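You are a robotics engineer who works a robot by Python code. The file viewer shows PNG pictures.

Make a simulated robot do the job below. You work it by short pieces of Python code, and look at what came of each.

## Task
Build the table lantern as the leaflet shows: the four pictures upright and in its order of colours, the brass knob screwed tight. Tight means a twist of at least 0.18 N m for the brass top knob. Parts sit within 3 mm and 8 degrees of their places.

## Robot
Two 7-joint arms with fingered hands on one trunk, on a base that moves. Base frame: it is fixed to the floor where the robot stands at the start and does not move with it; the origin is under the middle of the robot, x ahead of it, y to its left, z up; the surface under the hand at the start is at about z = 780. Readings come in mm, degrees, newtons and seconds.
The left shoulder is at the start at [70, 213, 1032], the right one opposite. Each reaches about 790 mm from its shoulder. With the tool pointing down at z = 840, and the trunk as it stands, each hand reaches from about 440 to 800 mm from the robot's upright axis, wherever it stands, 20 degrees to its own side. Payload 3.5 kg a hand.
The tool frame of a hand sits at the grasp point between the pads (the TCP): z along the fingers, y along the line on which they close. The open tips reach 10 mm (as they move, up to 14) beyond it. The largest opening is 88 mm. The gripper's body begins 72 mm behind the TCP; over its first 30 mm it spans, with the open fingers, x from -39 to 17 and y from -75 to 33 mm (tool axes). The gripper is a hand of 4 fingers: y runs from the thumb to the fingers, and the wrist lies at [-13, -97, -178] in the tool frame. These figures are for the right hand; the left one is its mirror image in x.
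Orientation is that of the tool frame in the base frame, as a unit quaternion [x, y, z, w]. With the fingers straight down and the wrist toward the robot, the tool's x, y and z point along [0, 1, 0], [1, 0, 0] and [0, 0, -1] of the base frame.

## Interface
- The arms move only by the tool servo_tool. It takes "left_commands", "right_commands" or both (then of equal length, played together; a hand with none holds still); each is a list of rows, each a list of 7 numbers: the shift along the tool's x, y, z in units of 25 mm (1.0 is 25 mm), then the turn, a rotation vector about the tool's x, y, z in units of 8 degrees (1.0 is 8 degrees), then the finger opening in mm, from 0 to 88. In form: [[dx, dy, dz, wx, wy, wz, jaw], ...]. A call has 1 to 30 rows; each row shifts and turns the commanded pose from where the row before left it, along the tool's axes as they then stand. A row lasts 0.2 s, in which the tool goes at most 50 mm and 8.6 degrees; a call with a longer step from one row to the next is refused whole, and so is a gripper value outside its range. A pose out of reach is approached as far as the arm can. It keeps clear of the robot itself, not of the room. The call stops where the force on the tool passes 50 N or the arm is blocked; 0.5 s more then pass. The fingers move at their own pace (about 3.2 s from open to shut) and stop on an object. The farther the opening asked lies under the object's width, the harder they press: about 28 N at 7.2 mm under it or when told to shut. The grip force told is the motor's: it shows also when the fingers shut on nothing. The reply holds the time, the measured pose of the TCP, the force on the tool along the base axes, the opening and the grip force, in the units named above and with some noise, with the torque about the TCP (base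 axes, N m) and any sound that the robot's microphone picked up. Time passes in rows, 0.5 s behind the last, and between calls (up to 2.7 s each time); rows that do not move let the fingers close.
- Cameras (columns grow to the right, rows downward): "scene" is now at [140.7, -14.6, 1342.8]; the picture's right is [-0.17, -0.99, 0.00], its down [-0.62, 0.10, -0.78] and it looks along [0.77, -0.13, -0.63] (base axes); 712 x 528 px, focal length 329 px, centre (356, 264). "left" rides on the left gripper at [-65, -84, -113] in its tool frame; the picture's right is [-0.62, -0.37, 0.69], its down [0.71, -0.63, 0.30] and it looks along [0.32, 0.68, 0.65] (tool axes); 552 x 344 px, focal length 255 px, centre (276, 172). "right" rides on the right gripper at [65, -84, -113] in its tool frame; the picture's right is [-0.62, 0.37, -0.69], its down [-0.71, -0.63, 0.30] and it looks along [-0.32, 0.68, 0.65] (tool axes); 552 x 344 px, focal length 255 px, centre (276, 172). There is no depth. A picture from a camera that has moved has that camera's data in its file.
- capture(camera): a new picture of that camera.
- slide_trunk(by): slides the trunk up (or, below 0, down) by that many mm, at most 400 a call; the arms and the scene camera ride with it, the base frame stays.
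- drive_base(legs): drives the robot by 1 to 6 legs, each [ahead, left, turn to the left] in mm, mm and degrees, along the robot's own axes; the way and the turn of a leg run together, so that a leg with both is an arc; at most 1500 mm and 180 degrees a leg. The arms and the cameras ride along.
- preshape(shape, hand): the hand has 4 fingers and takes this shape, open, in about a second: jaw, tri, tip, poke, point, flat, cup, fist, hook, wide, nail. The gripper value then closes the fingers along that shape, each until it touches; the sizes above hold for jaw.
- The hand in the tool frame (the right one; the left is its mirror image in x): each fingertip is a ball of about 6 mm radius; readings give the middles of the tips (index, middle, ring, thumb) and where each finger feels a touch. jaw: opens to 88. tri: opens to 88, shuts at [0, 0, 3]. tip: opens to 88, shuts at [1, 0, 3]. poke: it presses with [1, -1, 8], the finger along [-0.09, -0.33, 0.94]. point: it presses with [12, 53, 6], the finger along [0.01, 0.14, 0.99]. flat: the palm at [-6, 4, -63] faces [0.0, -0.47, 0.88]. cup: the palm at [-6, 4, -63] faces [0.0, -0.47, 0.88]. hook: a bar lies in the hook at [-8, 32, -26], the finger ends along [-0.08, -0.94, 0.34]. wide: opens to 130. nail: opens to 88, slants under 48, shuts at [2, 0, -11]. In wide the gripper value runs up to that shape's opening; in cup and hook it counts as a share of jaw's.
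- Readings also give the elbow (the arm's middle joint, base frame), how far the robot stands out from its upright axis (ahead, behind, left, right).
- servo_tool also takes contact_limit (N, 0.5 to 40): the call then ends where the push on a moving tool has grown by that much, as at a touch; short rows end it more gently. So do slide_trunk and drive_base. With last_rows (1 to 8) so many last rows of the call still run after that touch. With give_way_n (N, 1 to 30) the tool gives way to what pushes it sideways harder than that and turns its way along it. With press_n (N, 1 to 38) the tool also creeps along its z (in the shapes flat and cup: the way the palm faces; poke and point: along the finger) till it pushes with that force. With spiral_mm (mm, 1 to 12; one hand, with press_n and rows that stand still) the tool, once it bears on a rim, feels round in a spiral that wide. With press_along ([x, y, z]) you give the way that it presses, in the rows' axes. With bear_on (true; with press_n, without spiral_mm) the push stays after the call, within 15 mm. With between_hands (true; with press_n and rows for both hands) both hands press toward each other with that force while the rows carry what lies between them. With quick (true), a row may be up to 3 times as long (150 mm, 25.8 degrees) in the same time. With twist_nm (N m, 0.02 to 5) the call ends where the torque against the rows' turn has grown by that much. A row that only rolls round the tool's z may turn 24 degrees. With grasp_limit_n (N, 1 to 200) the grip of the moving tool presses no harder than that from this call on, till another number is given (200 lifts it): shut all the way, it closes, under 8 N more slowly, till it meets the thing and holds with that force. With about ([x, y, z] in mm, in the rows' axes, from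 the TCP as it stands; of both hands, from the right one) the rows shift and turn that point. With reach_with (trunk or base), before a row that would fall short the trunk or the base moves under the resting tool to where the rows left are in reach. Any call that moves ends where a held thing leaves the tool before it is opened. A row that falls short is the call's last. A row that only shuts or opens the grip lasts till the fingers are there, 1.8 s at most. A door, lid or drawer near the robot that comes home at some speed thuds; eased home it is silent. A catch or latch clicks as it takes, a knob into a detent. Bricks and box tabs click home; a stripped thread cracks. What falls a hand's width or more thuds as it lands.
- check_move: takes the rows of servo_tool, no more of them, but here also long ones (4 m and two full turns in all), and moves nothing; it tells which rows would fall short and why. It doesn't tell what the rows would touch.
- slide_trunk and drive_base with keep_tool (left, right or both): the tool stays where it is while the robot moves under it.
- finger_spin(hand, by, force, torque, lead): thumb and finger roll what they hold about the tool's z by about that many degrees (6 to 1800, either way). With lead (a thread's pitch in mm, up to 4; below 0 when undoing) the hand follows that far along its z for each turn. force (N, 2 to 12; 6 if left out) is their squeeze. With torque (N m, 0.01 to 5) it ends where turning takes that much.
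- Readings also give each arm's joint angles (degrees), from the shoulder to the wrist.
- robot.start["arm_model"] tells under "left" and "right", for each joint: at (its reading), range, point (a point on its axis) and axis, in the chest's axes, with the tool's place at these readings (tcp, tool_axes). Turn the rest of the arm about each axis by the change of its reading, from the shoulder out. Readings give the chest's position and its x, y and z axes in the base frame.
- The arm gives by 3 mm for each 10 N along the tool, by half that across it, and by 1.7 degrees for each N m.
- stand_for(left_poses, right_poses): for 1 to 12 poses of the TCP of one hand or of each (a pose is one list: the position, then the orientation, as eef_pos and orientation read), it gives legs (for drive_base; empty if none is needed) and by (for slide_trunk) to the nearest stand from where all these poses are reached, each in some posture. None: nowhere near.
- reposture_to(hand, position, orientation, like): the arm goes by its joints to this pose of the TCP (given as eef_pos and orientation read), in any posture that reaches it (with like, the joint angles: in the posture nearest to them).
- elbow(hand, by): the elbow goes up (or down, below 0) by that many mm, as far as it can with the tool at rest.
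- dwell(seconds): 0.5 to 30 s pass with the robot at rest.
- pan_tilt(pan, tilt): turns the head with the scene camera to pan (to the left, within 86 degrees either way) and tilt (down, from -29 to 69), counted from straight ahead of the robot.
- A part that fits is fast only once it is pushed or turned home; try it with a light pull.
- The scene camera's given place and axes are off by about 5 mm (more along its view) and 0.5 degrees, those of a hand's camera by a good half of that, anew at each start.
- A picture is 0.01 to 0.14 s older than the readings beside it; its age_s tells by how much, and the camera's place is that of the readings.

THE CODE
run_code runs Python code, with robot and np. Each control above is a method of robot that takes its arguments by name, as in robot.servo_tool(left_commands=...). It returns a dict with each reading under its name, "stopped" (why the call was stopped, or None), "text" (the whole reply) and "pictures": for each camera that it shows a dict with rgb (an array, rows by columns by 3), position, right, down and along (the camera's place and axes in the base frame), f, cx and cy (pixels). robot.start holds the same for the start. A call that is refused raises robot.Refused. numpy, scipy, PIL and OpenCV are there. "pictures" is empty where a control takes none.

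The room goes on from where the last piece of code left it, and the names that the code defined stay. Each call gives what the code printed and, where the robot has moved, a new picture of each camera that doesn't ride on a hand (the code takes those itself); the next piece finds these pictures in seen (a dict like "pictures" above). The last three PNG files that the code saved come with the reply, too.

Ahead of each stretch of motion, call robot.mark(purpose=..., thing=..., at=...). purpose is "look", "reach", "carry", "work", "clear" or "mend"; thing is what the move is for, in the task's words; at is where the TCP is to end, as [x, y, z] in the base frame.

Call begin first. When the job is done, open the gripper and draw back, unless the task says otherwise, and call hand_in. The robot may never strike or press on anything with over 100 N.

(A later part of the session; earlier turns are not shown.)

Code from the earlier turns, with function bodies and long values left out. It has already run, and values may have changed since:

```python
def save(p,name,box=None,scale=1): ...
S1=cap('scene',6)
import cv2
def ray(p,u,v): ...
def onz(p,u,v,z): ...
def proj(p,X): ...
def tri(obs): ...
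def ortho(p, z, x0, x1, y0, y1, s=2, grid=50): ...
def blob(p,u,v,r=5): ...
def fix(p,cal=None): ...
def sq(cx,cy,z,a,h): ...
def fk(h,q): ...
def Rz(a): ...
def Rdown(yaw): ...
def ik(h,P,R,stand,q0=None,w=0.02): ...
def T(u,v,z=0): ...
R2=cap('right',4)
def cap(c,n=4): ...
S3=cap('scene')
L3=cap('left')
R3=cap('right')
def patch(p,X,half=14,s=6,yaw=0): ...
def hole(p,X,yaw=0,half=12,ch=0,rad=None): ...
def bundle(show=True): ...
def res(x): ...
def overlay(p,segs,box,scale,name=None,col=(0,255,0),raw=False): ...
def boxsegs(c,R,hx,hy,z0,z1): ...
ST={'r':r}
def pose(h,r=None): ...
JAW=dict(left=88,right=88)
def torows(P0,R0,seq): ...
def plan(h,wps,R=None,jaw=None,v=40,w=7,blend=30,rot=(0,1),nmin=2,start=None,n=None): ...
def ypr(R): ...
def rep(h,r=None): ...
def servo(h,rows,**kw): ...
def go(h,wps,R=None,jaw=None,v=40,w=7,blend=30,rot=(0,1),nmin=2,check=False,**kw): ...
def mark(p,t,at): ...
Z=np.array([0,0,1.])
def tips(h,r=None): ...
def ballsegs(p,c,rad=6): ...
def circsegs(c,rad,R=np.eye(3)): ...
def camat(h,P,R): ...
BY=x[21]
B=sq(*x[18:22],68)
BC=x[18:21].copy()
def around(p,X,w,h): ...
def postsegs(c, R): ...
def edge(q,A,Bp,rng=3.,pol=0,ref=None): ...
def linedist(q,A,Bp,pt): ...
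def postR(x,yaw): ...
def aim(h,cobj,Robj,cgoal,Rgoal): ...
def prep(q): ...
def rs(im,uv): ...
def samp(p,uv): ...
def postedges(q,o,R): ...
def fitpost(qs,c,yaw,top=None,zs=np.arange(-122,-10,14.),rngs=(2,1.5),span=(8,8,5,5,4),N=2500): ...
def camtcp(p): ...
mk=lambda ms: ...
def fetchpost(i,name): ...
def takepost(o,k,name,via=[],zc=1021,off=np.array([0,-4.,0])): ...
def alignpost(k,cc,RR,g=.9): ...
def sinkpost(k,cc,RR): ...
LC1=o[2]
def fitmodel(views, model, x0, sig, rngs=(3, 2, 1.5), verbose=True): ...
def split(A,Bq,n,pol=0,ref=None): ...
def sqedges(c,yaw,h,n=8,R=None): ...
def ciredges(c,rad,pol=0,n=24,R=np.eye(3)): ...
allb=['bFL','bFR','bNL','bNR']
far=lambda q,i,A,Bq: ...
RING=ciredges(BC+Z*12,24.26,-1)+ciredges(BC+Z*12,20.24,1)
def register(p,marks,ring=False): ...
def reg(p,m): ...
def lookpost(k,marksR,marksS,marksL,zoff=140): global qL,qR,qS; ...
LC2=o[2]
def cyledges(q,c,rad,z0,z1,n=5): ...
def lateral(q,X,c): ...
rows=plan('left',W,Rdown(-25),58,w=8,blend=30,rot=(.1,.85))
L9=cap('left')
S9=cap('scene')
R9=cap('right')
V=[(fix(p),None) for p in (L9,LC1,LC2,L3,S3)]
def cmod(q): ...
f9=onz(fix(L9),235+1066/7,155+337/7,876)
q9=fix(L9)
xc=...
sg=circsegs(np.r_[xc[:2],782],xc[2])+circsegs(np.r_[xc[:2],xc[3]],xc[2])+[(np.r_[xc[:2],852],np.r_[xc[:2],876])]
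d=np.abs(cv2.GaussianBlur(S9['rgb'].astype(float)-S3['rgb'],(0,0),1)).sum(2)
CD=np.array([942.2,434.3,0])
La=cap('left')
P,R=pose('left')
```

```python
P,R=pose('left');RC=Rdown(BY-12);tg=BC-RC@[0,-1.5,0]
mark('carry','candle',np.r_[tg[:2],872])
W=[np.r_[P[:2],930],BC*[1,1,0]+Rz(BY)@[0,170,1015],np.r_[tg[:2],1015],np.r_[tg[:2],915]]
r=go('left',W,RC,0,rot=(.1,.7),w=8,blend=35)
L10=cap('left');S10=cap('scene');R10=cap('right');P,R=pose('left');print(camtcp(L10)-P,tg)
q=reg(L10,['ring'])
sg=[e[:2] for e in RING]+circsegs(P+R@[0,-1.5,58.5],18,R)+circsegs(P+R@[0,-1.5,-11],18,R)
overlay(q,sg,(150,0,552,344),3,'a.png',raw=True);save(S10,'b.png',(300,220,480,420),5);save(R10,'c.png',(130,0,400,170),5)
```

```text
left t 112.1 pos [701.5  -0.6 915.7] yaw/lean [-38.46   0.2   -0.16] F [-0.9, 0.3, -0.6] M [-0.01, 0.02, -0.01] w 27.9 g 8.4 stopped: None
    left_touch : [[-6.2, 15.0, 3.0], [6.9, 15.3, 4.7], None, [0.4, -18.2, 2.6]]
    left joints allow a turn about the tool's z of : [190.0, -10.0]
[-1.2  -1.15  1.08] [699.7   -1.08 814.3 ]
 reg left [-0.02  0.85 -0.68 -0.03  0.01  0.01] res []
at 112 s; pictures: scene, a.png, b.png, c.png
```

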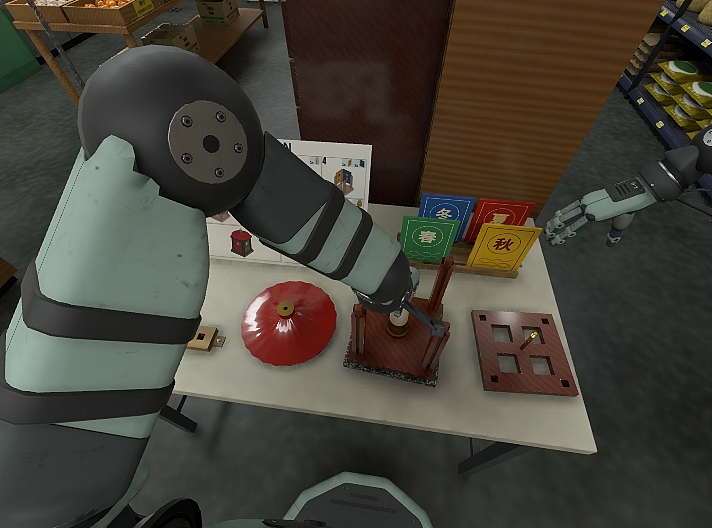

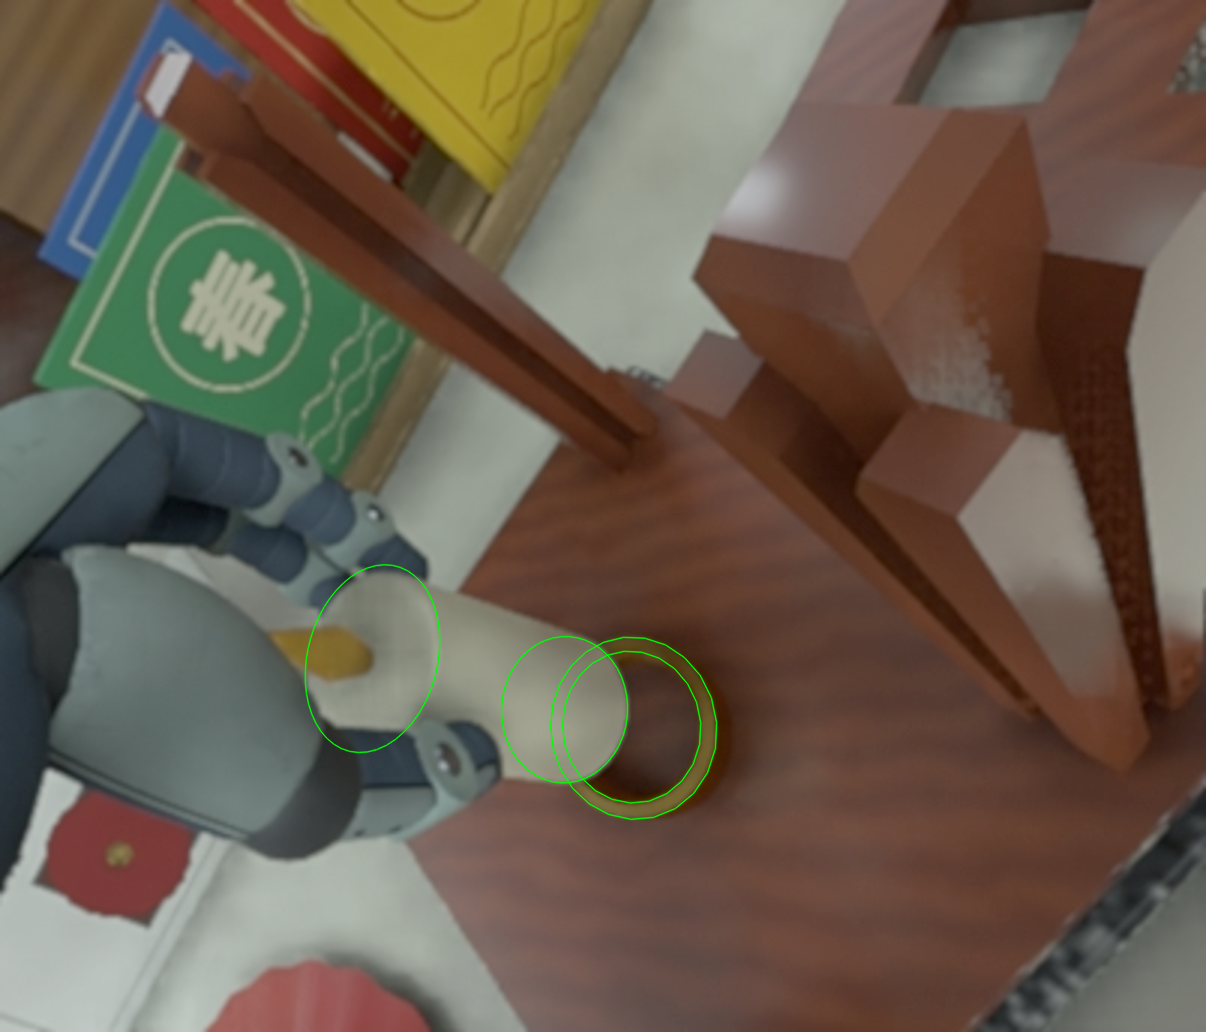

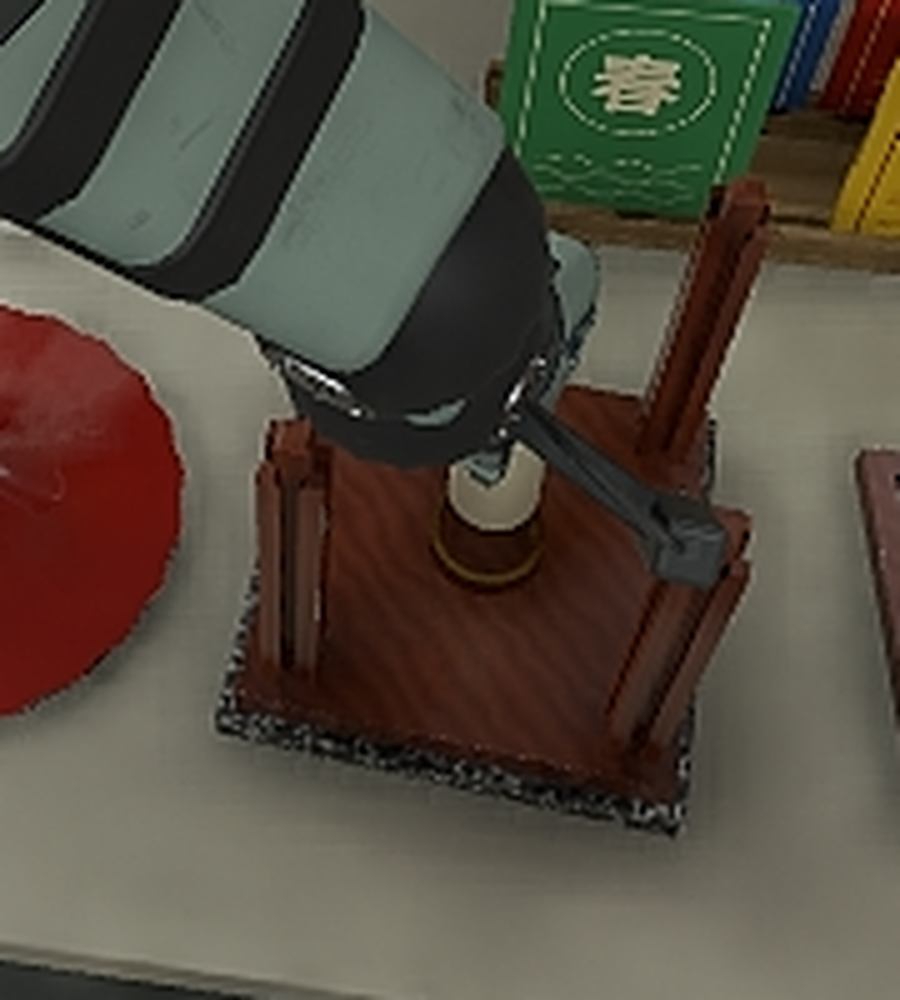

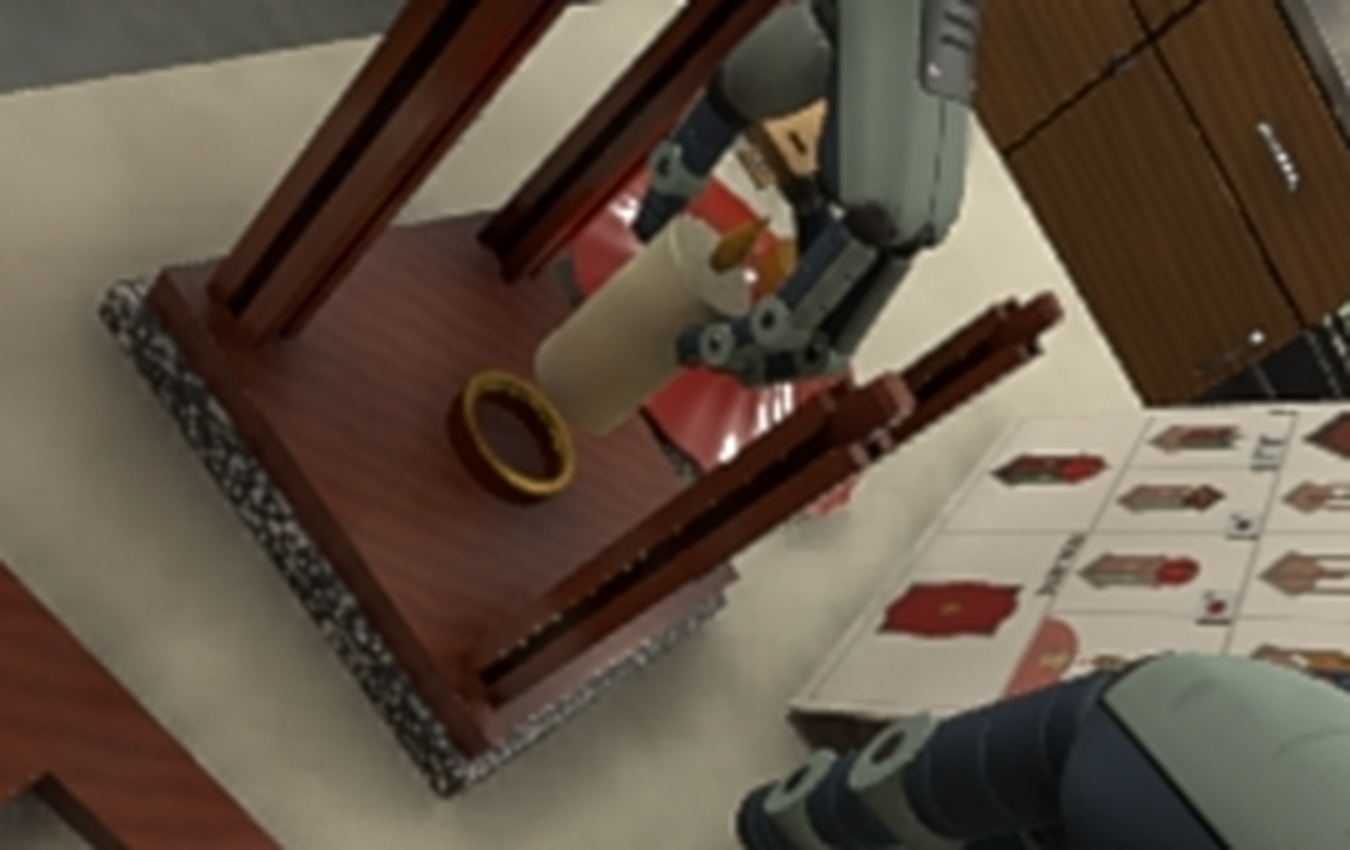

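```python
qr=reg(R10,['ring','tNL','tFL']);qs=reg(S10,['tNL','tFL','ring'])
def cyl2(q,b,t,rad,n=5):
    ax=(t-b)/np.linalg.norm(t-b);d=b-q['position'];d-=ax*(d@ax);D=np.linalg.norm(d);d/=D;tt=np.cross(d,ax);a=np.arcsin(rad/D);E=[]
    for s_ in (1,-1):
        o=rad*(s_*np.cos(a)*tt-np.sin(a)*d);E+=split(b+o,t+o,n,-1,o/rad)
    ts=np.linspace(-1.2,1.2,9);U=[-d*np.cos(u)+tt*np.sin(u) for u in ts]
    E+=[(b+rad*U[i],b+rad*U[i+1],-1,-ax) for i in range(8)]
    return E
QQ=[q,qr,qs]
mod=lambda x:sum([cyl2(v,x[:3],np.r_[x[3:5],x[2]+68],x[5]) for v in QQ],[])
xc=fitmodel([(v,(lambda j:lambda q_,i,A,Bq:i//18==j)(j)) for j,v in enumerate(QQ)],mod,[700,0,857,700,0,18],[3,3,2,3,3,.5])
print('off',xc[:2]-BC[:2])
sg=[]
for k in B: sg+=boxsegs(B[k]+Z*43,Rz(BY),11,11,130,160)+boxsegs(B[k]+Z*43,Rz(BY),6,6,160,174)
overlay(qs,sg,(320,220,480,380),6,'a.png',raw=True);
```

```text
reg right [ 0.33 -0.82 -0.43  0.04 -0.    0.05] res [ 0.03 -0.13  0.03  0.07]
 reg scene [ 0.47  0.35  0.24 -0.03  0.03  0.01] res [-0.05  0.03 -0.11 -0.03]
 fit [700.18   0.01 857.68 700.14   1.39  18.29] n 42 med px 0.09 sd [0.35 0.12 0.5  0.42 0.25 0.11]
off [1.66 0.15]
at 112 s; pictures: a.png
```

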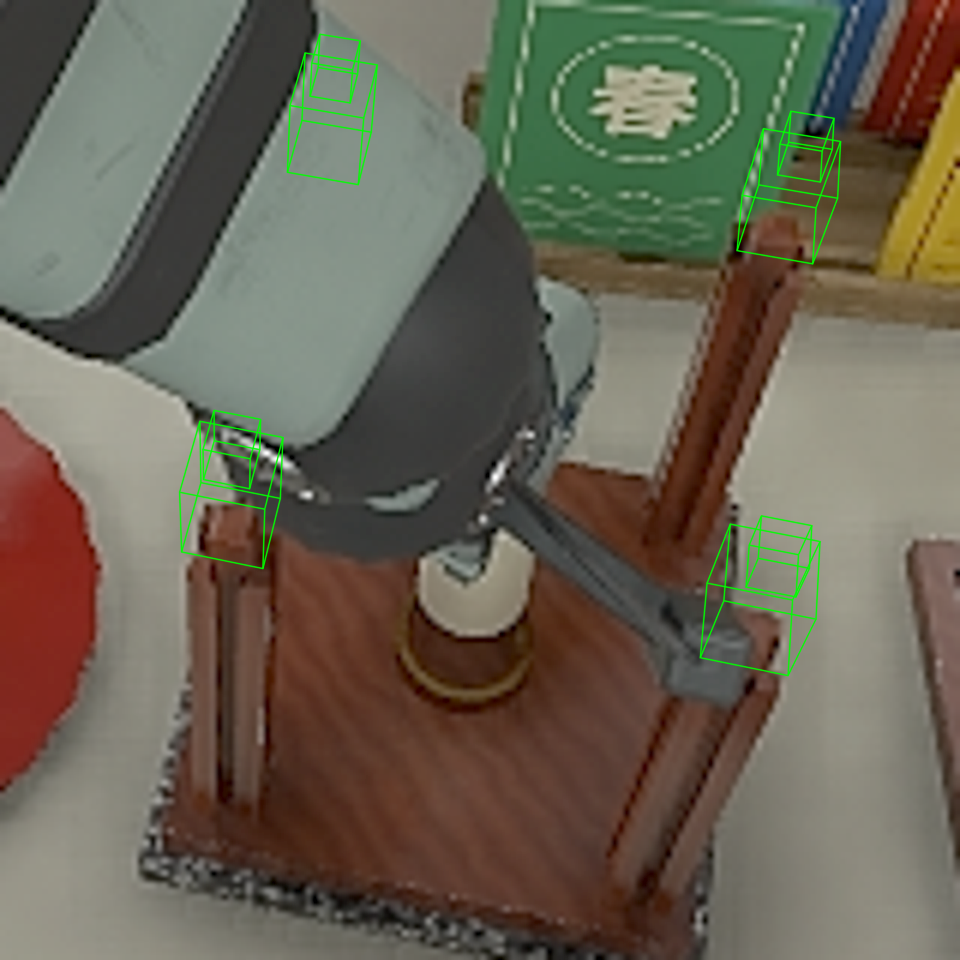

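```python
P,R=pose('left');d=np.r_[BC[:2]-xc[:2],0]
zs=[4,9,14,19,24,28,32,36,39,42,44,46,48]
r=servo('left',torows(P,R,[(P+d-Z*z,R,0) for z in zs]),contact_limit=3)
R11=cap('right');S11=cap('scene')
overlay(reg(R11,['tNL','tFL']),circsegs(BC,18)+circsegs(BC+Z*69,18),(130,0,400,170),5,'a.png',raw=True);save(S11,'b.png',(300,220,480,420),5)
```

```text
left t 115.2 pos [698.5  -1.  874.2] yaw/lean [-38.46   0.2   -0.16] F [0.6, -0.5, 0.1] M [0.01, 0.02, 0.01] w 28.0 g 7.8 stopped: stopped in row 13 (left hand): the force on the tool changed by as much as was asked; the commanded pose now lies on the row's line, as far along as the tool got
    left_touch : [[-5.6, 15.1, 3.5], [6.8, 16.1, 3.7], None, [0.8, -17.7, 3.0]]
    left joints allow a turn about the tool's z of : [180.0, -20.0]
    stopped in row 13 (left hand) : the force on the tool changed by as much as was asked; the commanded pose now lies on the row's line, as far along as the tool got
 reg right [ 0.43 -0.71 -0.54  0.03  0.    0.05] res [-0.   -0.12  0.02  0.1 ]
at 115 s; pictures: scene, a.png, b.png
```

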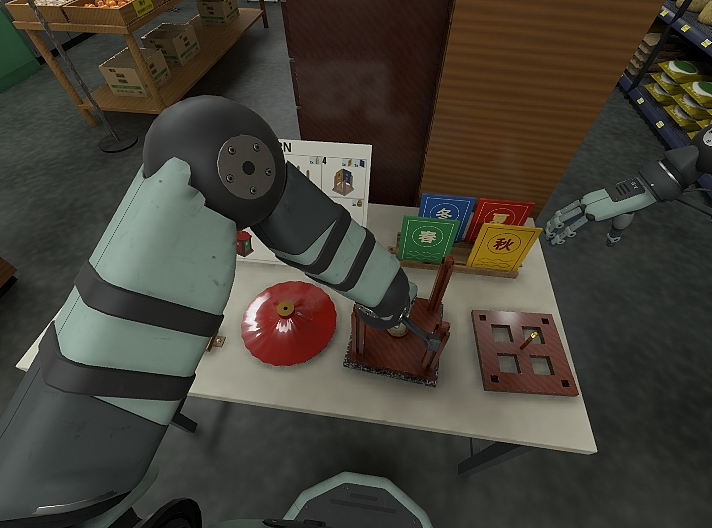

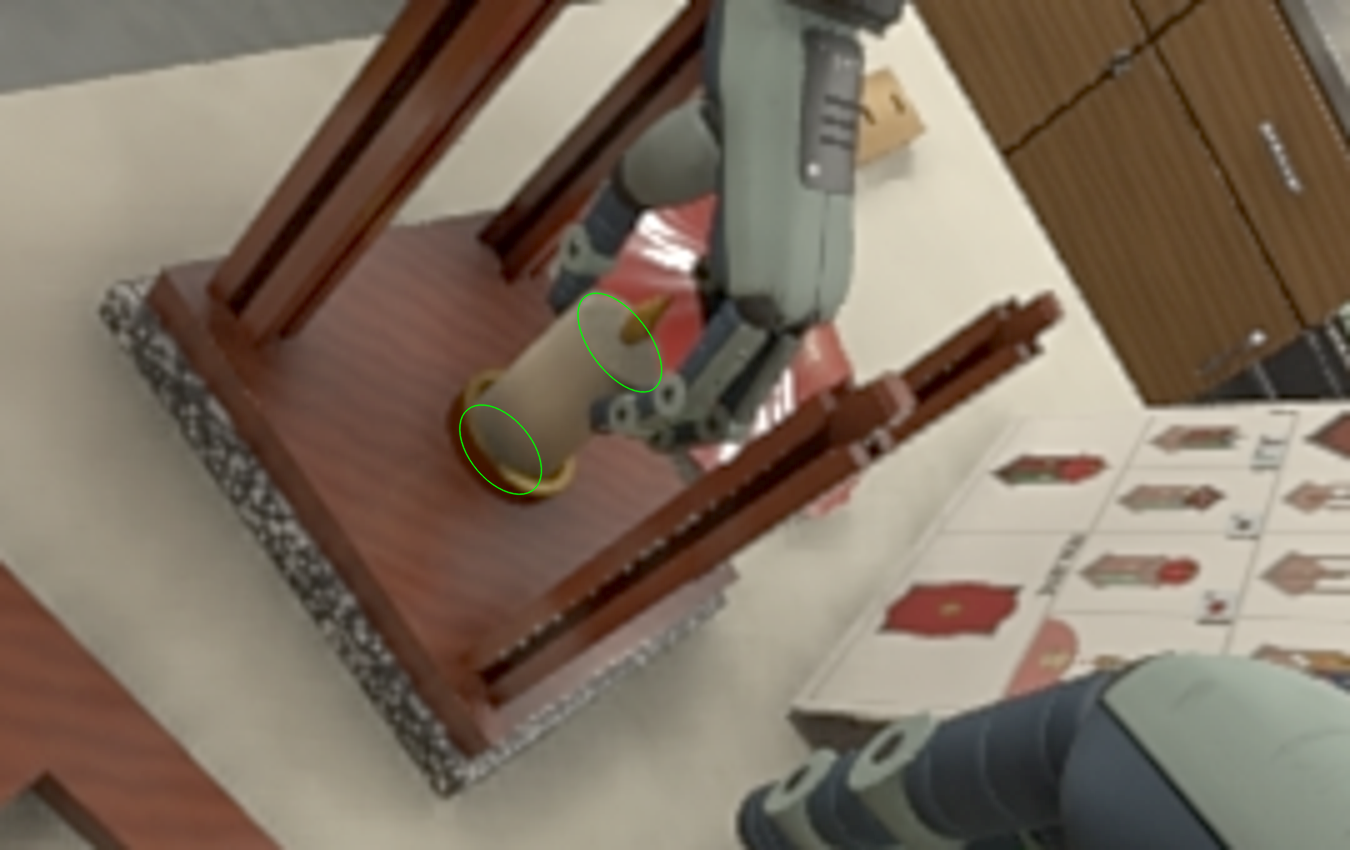

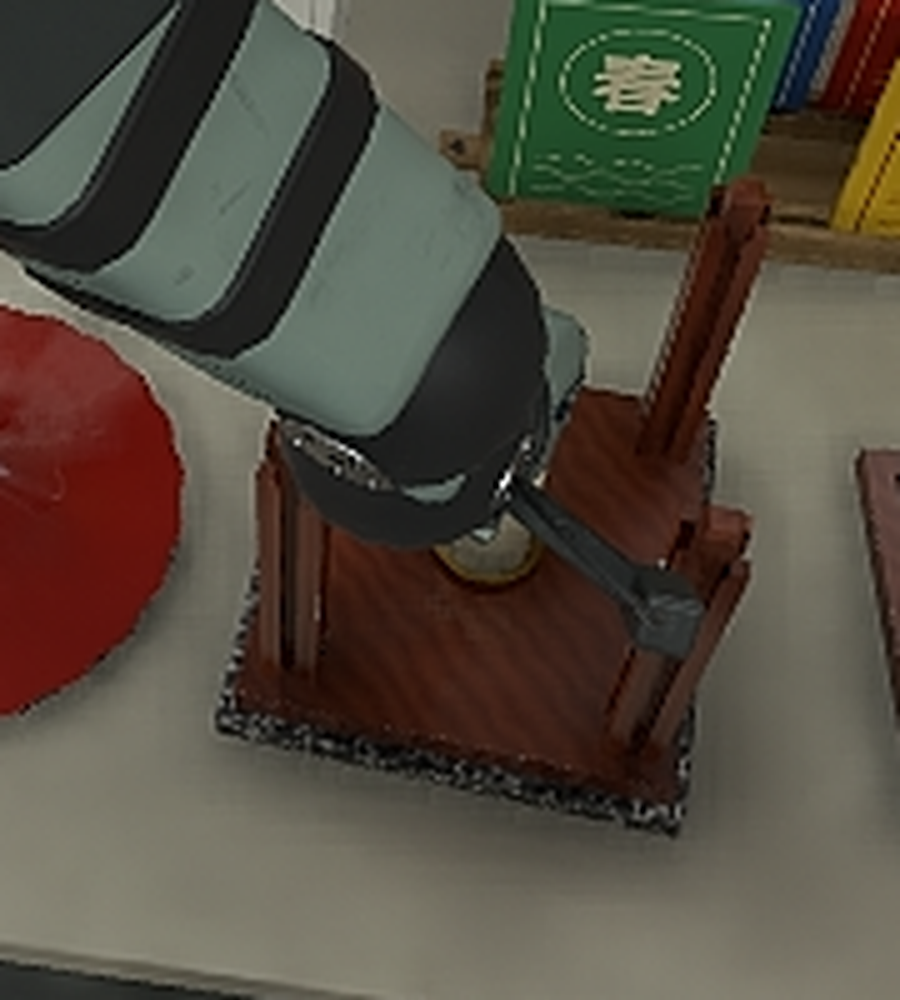

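```python
qR3=reg(R3,['bFR','tFL','tFR']);qS3=reg(S3,allb+['tFL','tFR']);qR2=reg(R2,allb+['tFL','tFR']);qS1=reg(S1,allb+['tFL','tFR'])
pc=dict(gL=[(qR3,247/2,190/2),(qS3,807/2,432/2),(qR2,455/2,131/2),(qS1,1078/2,425/2)],gR=[(qR3,380/2,320/2),(qS3,923/2,439/2),(qR2,509/2,243/2),(qS1,1196/2,468/2)],
bL=[(qR3,366/2,188/2),(qS3,845/2,389/2),(qR2,524/2,162/2),(qS1,1143/2,414/2)],bR=[(qR3,468/2,303/2),(qS3,953/2,395/2),(qR2,570/2,261/2),(qS1,1263/2,454/2)],
rL=[(qR3,473/2,307/2),(qS3,959/2,397/2),(qR2,572/2,266/2),(qS1,1271/2,458/2)],rR=[(qR3,557/2,402/2),(qS3,1069/2,404/2)],
yL=[(qR3,426/2,365/2),(qS3,967/2,446/2),(qR2,532/2,284/2),(qS1,1250/2,490/2)],yR=[(qR3,522/2,467/2),(qS3,1086/2,455/2),(qR2,582/2,391/2)])
PC={}
for k,o_ in pc.items():
    PC[k],e=tri(o_);print(k,PC[k],Rz(21)@PC[k],np.ravel(e))
for k in 'gbry':
    d=PC[k+'L']-PC[k+'R'];print(k,(PC[k+'L']+PC[k+'R'])/2,np.linalg.norm(d),np.degrees(np.arctan2(d[1],d[0]))-90)
# leaflet rectified from the closest pictures
TL,TR=T(958.6,764.15,1044.35),T(965.25,343.07,1044.63);BR=np.array([880.6,27.3,785.]);
def leaf(p,a0,a1,b0,b1,s=5):
    a,b=np.meshgrid(np.arange(a0,a1,1/s),np.arange(b0,b1,1/s));W=TL+a[...,None]*(TR-TL)/421+b[...,None]*(BR-TR)/300
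    uv=proj(fix(p),W).astype(np.float32)-.5;return cv2.remap(p['rgb'],uv[...,0],uv[...,1],cv2.INTER_CUBIC)
save(np.hstack([leaf(L3,310,420,25,125),leaf(LC1,5,115,110,210),leaf(LC1,60,160,195,295)]),'a.png')
```

```text
reg right [ 0.58 -0.1   0.48 -0.02  0.09  0.02] res [ 0.12 -0.   -0.15 -0.08  0.05  0.09]
 reg scene [ 0.34  0.16 -0.27 -0.01  0.02 -0.02] res [ 0.03 -0.1   0.06  0.04 -0.1   0.02  0.19  0.09 -0.11 -0.05 -0.02 -0.01]
 reg right [-0.29  0.21 -0.59  0.02 -0.07 -0.04] res [ 0.09  0.08  0.08  0.04 -0.17 -0.05  0.01  0.09 -0.04 -0.15  0.01 -0.02]
 reg scene [-0.52 -0.17 -0.31 -0.    0.   -0.02] res [ 0.06  0.04  0.1   0.03 -0.11 -0.03 -0.11  0.04 -0.08 -0.06  0.09 -0.02]
gL [892.91 -64.19 946.29] [856.61 260.06 946.29] [-0.3 -0.6  0.6 -0.1  0.1 -0.3 -0.3  0.5]
gR [ 849.54 -178.26  947.56] [857.   138.03 947.56] [-0.5  0.1 -0.5  0.9  1.  -1.1  1.   0.6]
bL [ 954.31 -131.43  945.44] [938.02 219.29 945.44] [-0.4 -0.   0.5 -0.9 -0.4  0.5 -0.6 -0. ]
bR [ 906.79 -243.41  948.92] [933.79  97.73 948.92] [-1.  -1.   0.5  0.6  0.5 -0.1  0.7  0.1]
rL [ 906.1  -250.47  946.75] [935.67  90.88 946.75] [-1.1 -0.3  0.2  0.   0.6  0.3  0.1 -0.1]
rR [ 852.04 -351.62  961.86] [921.46 -22.92 961.86] [-0.6 -0.5  0.8 -0.1]
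yL [ 833.98 -223.93  945.32] [858.84  89.82 945.32] [-1.1 -0.3  0.1 -0.4 -0.   0.2  0.8  0.1]
yR [ 785.93 -334.2   949.27] [853.49 -30.35 949.27] [-0.3 -0.2 -0.   0.8  0.9 -0.2]
g [ 871.23 -121.23  946.93] 122.03478507510006 -20.817362673790285
b [ 930.55 -187.42  947.18] 121.68815108857129 -22.991524817155465
r [ 879.07 -301.04  954.3 ] 115.67999821929813 -28.11860959082849
y [ 809.96 -279.06  947.29] 120.35046850499617 -23.547623854836544
at 115 s; pictures: a.png
```

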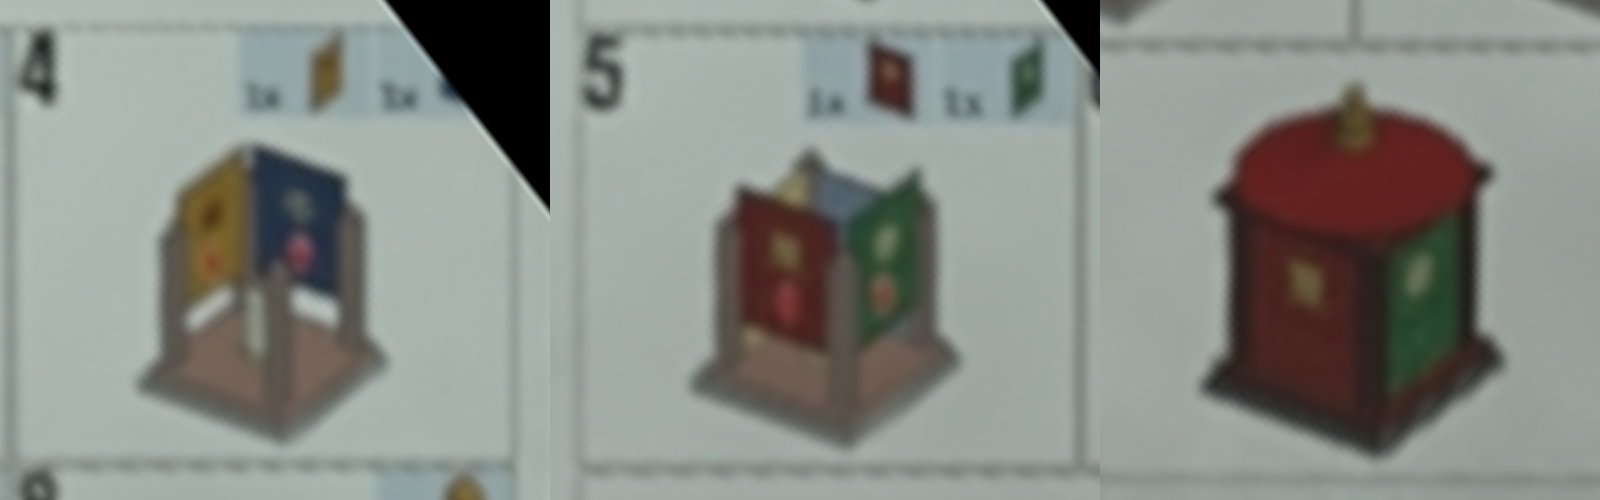

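```python
LW=np.array([790,290,1050.]);c=camat('left',LW,Rdown(-112))
print({k:(proj(c,B[k]).round(0).tolist(),proj(c,B[k]+Z*175).round(0).tolist()) for k in B})
PNY=-21.3;PN=dict(yellow=T(857,29,947),blue=T(936,158.5,947),red=T(936,30,947),green=T(857,199,947))
mark('clear','candle',LW)
r=servo('left',[[0,0,0,0,0,0,54]])
r=robot.preshape(shape='tri',hand='right');ST['r']=r
P,R=pose('left')
lr=plan('left',[np.r_[P[:2],1050],LW],Rdown(-112),54,w=8,rot=(.33,1),blend=35)
rr=plan('right',[PN['yellow']+Z*60,PN['yellow']+Z*28],Rdown(PNY),30,w=8,rot=(0,.9),n=len(lr))
t=robot.check_move(left_commands=lr,right_commands=rr)['text'];print(len(lr),t)
def both(lr,rr,**kw):
    r=robot.servo_tool(left_commands=lr,right_commands=rr,**kw);ST['r']=r;JAW['left']=lr[-1][6];JAW['right']=rr[-1][6];rep('left');rep('right');return r
if 'every row' in t:
    mark('reach','yellow picture',PN['yellow']-Z*16)
    r=both(lr,rr)
    L12,R12,S12=cap('left'),cap('right'),cap('scene')
    sg=sum([boxsegs(c,Rz(PNY),1.5,61,-158,0) for c in PN.values()],[])
    overlay(R12,sg,(0,0,400,344),3,'a.png');save(L12,'b.png',None,2)
```

```text
{'FL': ([287.0, 180.0], [210.0, 148.0]), 'FR': ([266.0, 139.0], [199.0, 102.0]), 'NL': ([338.0, 130.0], [267.0, 76.0]), 'NR': ([307.0, 93.0], [243.0, 40.0])}
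left t 116.7 pos [699.2  -0.8 874.4] yaw/lean [-38.46   0.2   -0.16] F [0.2, 0.2, -0.2] M [0.01, 0.02, 0.04] w 54.8 g 0.0 stopped: None
    left_mean force : [0.08, -0.26, 0.55]
    right_mean force : [0.05, -0.1, 0.08]
    left joints allow a turn about the tool's z of : [180.0, -20.0]
16 every row is in reach
left fingertips at the last pose, as now bent (base frame): [[772.0, 262.0, 1046.0], [785.0, 256.0, 1045.0], [812.0, 288.0, 1096.0], [803.0, 321.0, 1046.0]]
right fingertips at the last pose, as now bent (base frame): [[859.0, -291.0, 974.0], [855.0, -304.0, 973.0], [798.0, -297.0, 1019.0], [765.0, -261.0, 975.0]]
left t 122.0 pos [ 789.8  289.5 1049.1] yaw/lean [-112.01    0.05   -0.36] F [0.2, -0.2, -0.5] M [0.02, -0.02, 0.01] w 55.2 g 0.2 stopped: None
    left joints allow a turn about the tool's z of : [120.0, -310.0]
    right joints allow a turn about the tool's z of : [80.0, -60.0]
right t 122.0 pos [ 810.3 -281.5  975.6] yaw/lean [-21.28   0.19   0.13] F [0.1, 0.0, 0.4] M [-0.02, 0.03, 0.0] w 30.5 g 0.0 stopped: None
    left joints allow a turn about the tool's z of : [120.0, -310.0]
    right joints allow a turn about the tool's z of : [80.0, -60.0]
at 122 s; pictures: scene, a.png, b.png
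```

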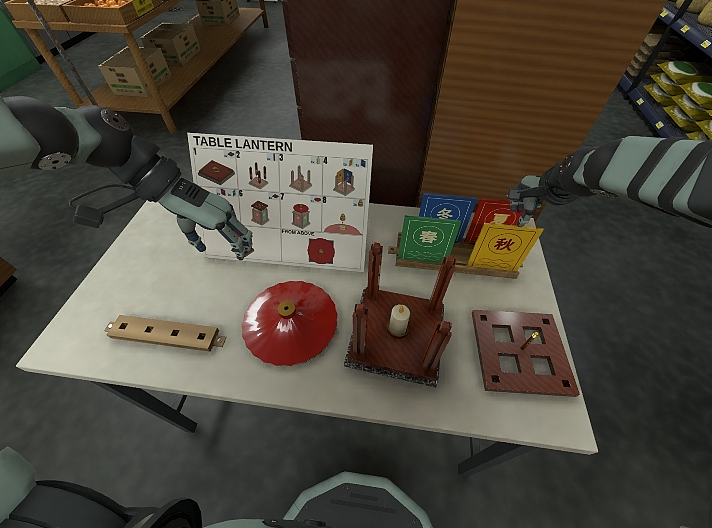

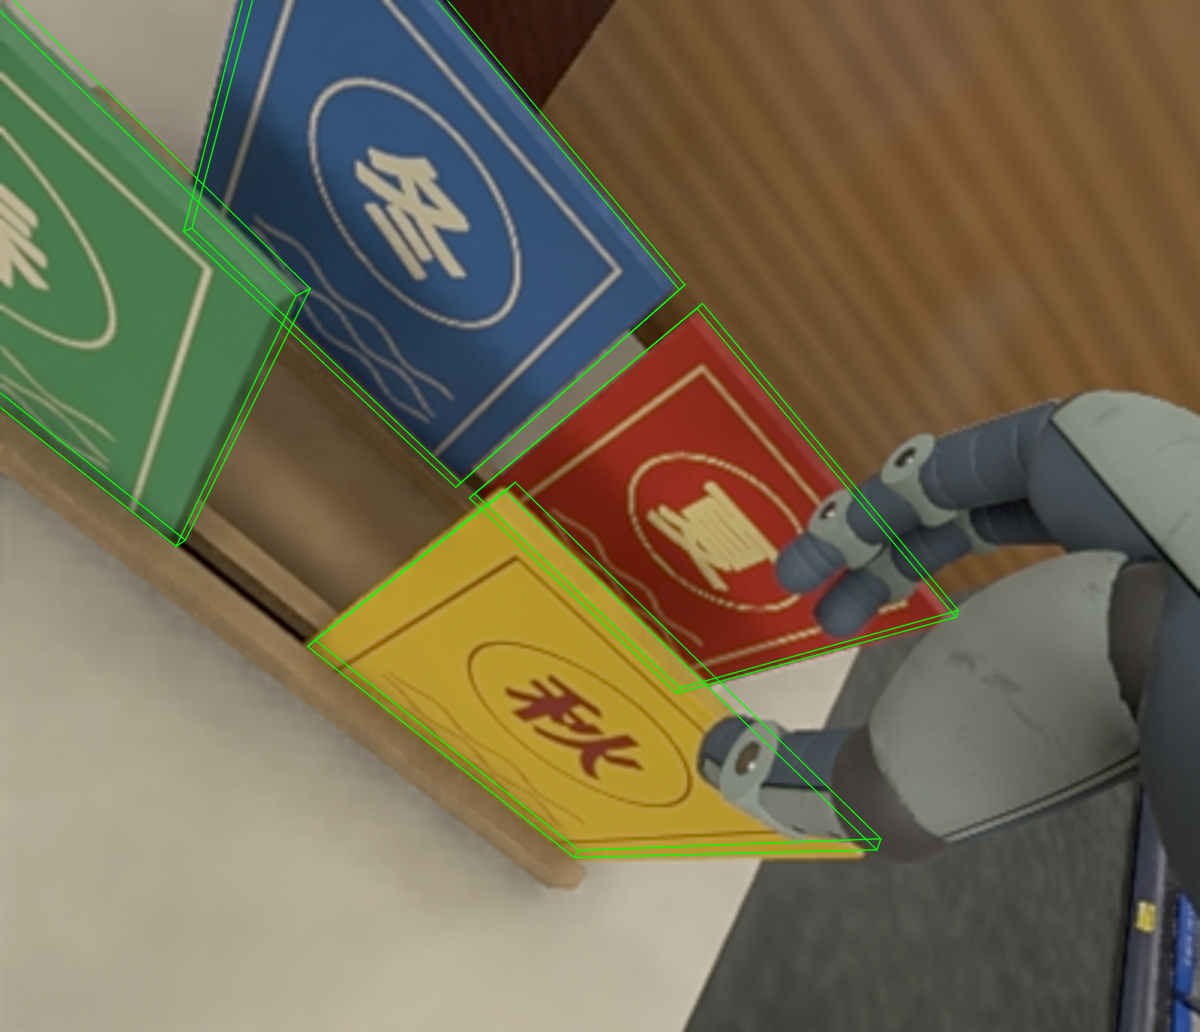

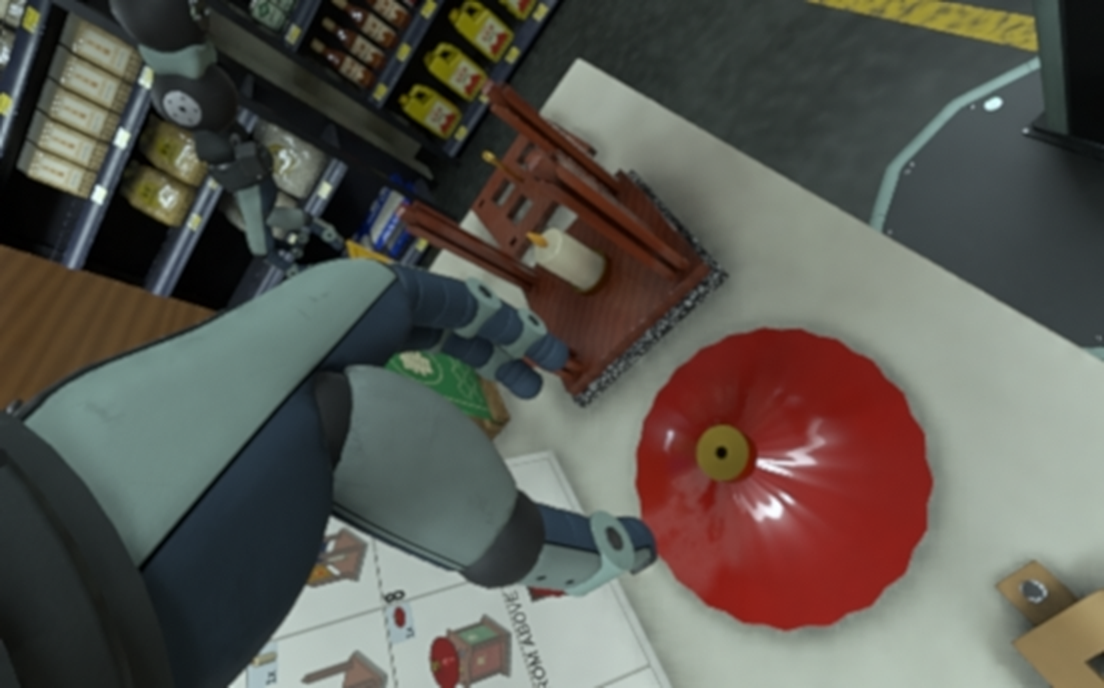

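```python
q12=fix(R12)
for k,uv in dict(yL=(506,488),yR=(866,852),gR=(294,296),bR=(676,291),rL=(696,312),rR=(951,619)).items():
    X,e=tri(pc[k]+[(q12,uv[0]/3,uv[1]/3)]*3);print(k,Rz(21)@X)
P,R=pose('right');print(camtcp(R12)-P)
G=PN['yellow']+T(-1,0,-21)-(camtcp(R12)-P)*.5
rows=plan('right',[G+Z*30,G],Rdown(PNY),22,v=20,blend=10)+[[0]*7]*2
r=servo('right',rows,grasp_limit_n=10);print(r['right_fingertips'])
R13=cap('right');save(R13,'a.png',(0,60,400,344),3.5)
SIDE=dict(left=((B['FL']+B['NL'])/2,BY+90),far=((B['FL']+B['FR'])/2,BY),near=((B['NR']+B['NL'])/2,BY),right=((B['FR']+B['NR'])/2,BY+90))
def carryrows(side,zc=1152,zh=1136,off=np.zeros(3)):
    P,R=pose('right');c,yw=SIDE[side];c=c-Rdown(yw)@off
    up=[(P+Z*z,R,0) for z in (3,9,18,30)]
    rows=torows(P,R,up)+plan('right',[np.r_[P[:2],zc],np.r_[c[:2],zc],np.r_[c[:2],zh]],Rdown(yw),0,w=8,rot=(.28,.95),start=up[-1][:2],blend=50)
    t=robot.check_move(right_commands=rows)['text'].split('\n')[0];print(len(rows),t)
    return rows,'every row' in t
rows,ok=carryrows('left')
```

```text
yL [857.27  90.15 946.37]
yR [853.49 -29.93 947.66]
gR [854.66 137.91 948.9 ]
bR [931.92  97.81 949.29]
rL [934.78  90.75 946.79]
rR [934.2  -30.81 946.81]
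[ 1.15  3.   -1.22]
right t 125.0 pos [ 809.9 -279.4  926.9] yaw/lean [-21.28   0.19   0.13] F [0.5, -0.5, 0.1] M [0.02, -0.01, -0.02] w 0.2 g 10.1 stopped: None
    left_mean force : [-0.14, -0.19, 0.12]
    right_mean force : [-0.07, -0.28, 0.09]
    right_touch : [[6.8, 1.6, 2.9], [-8.5, 3.2, 2.7], None, [-0.5, -3.5, 3.0]]
    right joints allow a turn about the tool's z of : [70.0, -60.0]
[[6.3, 4.8, 2.9], [-7.0, 6.5, 3.5], [-20.8, -6.3, -51.6], [0.1, -6.8, 3.3]]
22 every row is in reach
at 125 s; pictures: scene, a.png
```

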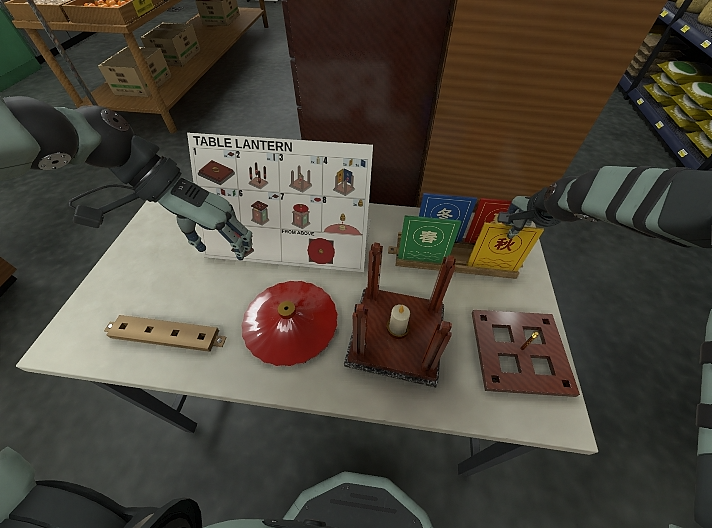

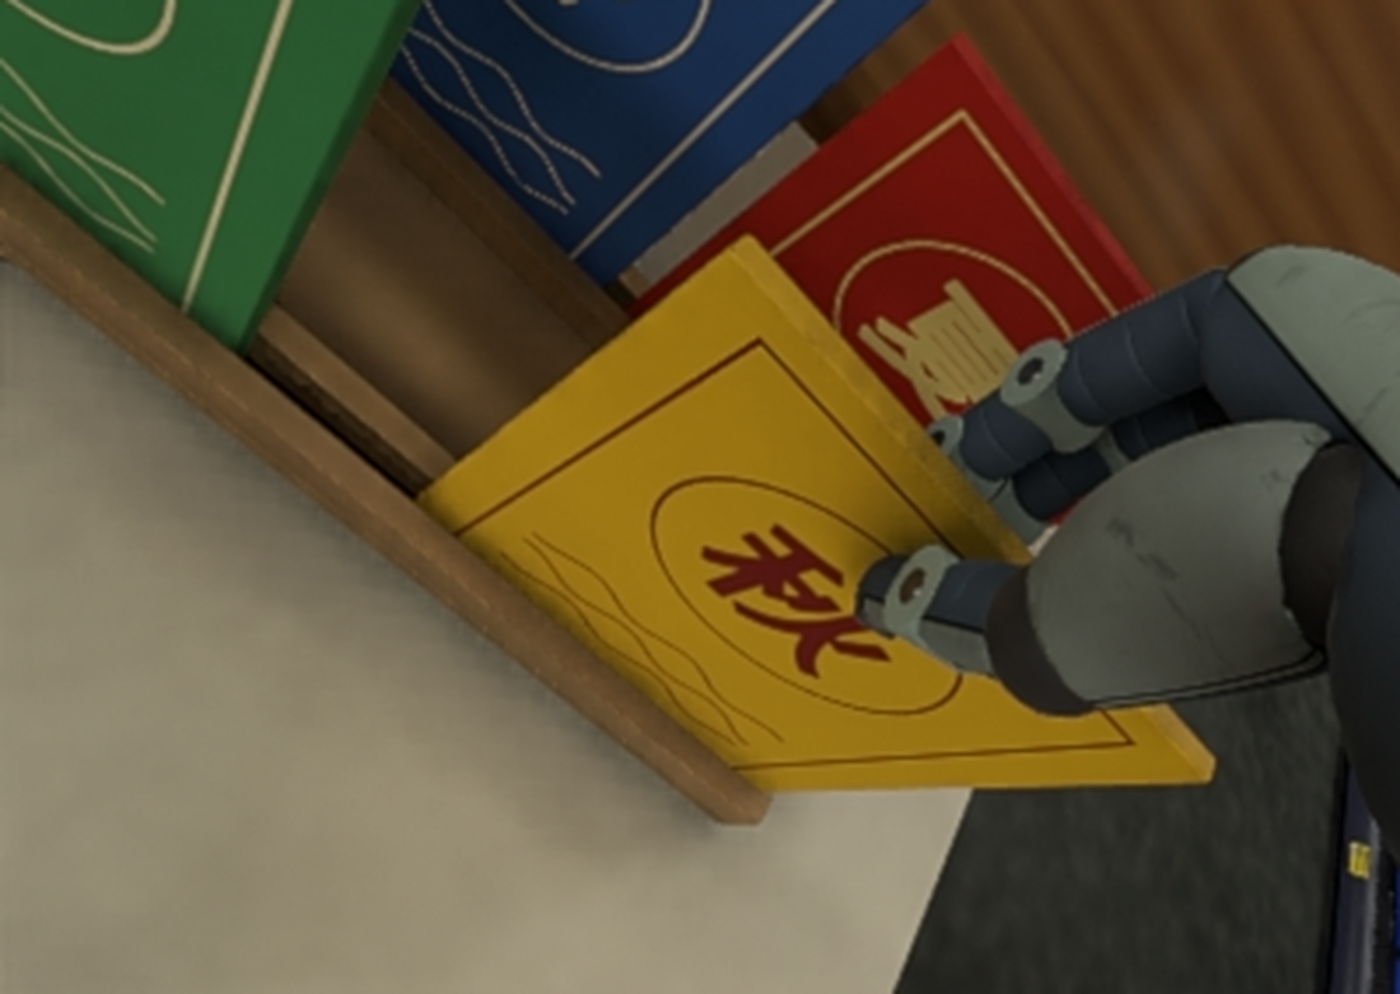

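```python
rows,ok=carryrows('left',1158,1143)
mark('carry','yellow picture',SIDE['left'][0]+Z*138)
r=servo('right',rows);print(r['chest position'],r['right_fingertips'])
L14,R14,S14=cap('left'),cap('right'),cap('scene');P,R=pose('right');print(camtcp(R14)-P)
def postall(ks=B):
    sg=[]
    for k in ks: sg+=boxsegs(B[k],Rz(BY),11,11,0,160)+boxsegs(B[k],Rz(BY),4,4,174,174)
    return sg
sg=boxsegs(P+R@[0,-.5,0],R,61,2,-20,138)+postall()
overlay(R14,sg,(0,60,400,344),3.5,'a.png');overlay(L14,sg,(80,0,380,220),4,'b.png');overlay(S14,sg,(280,150,480,400),4,'c.png');
```

```text
22 every row is in reach
right t 129.8 pos [ 730.3   60.8 1141.2] yaw/lean [63.18 -0.14 -0.08] F [0.4, 0.4, -0.3] M [0.03, -0.02, 0.01] w 0.2 g 10.1 stopped: None
    right_touch : [[6.7, 1.6, 3.0], [-7.8, 1.5, 2.5], None, [0.3, -3.2, 2.7]]
    right joints allow a turn about the tool's z of : [90.0, -40.0]
[277.1, 198.1, 1160.8] [[6.3, 4.8, 2.9], [-7.0, 6.5, 3.5], [-20.4, -3.7, -55.1], [0.1, -6.8, 3.3]]
[-1.26  1.37  0.5 ]
at 130 s; pictures: scene, a.png, b.png, c.png
```

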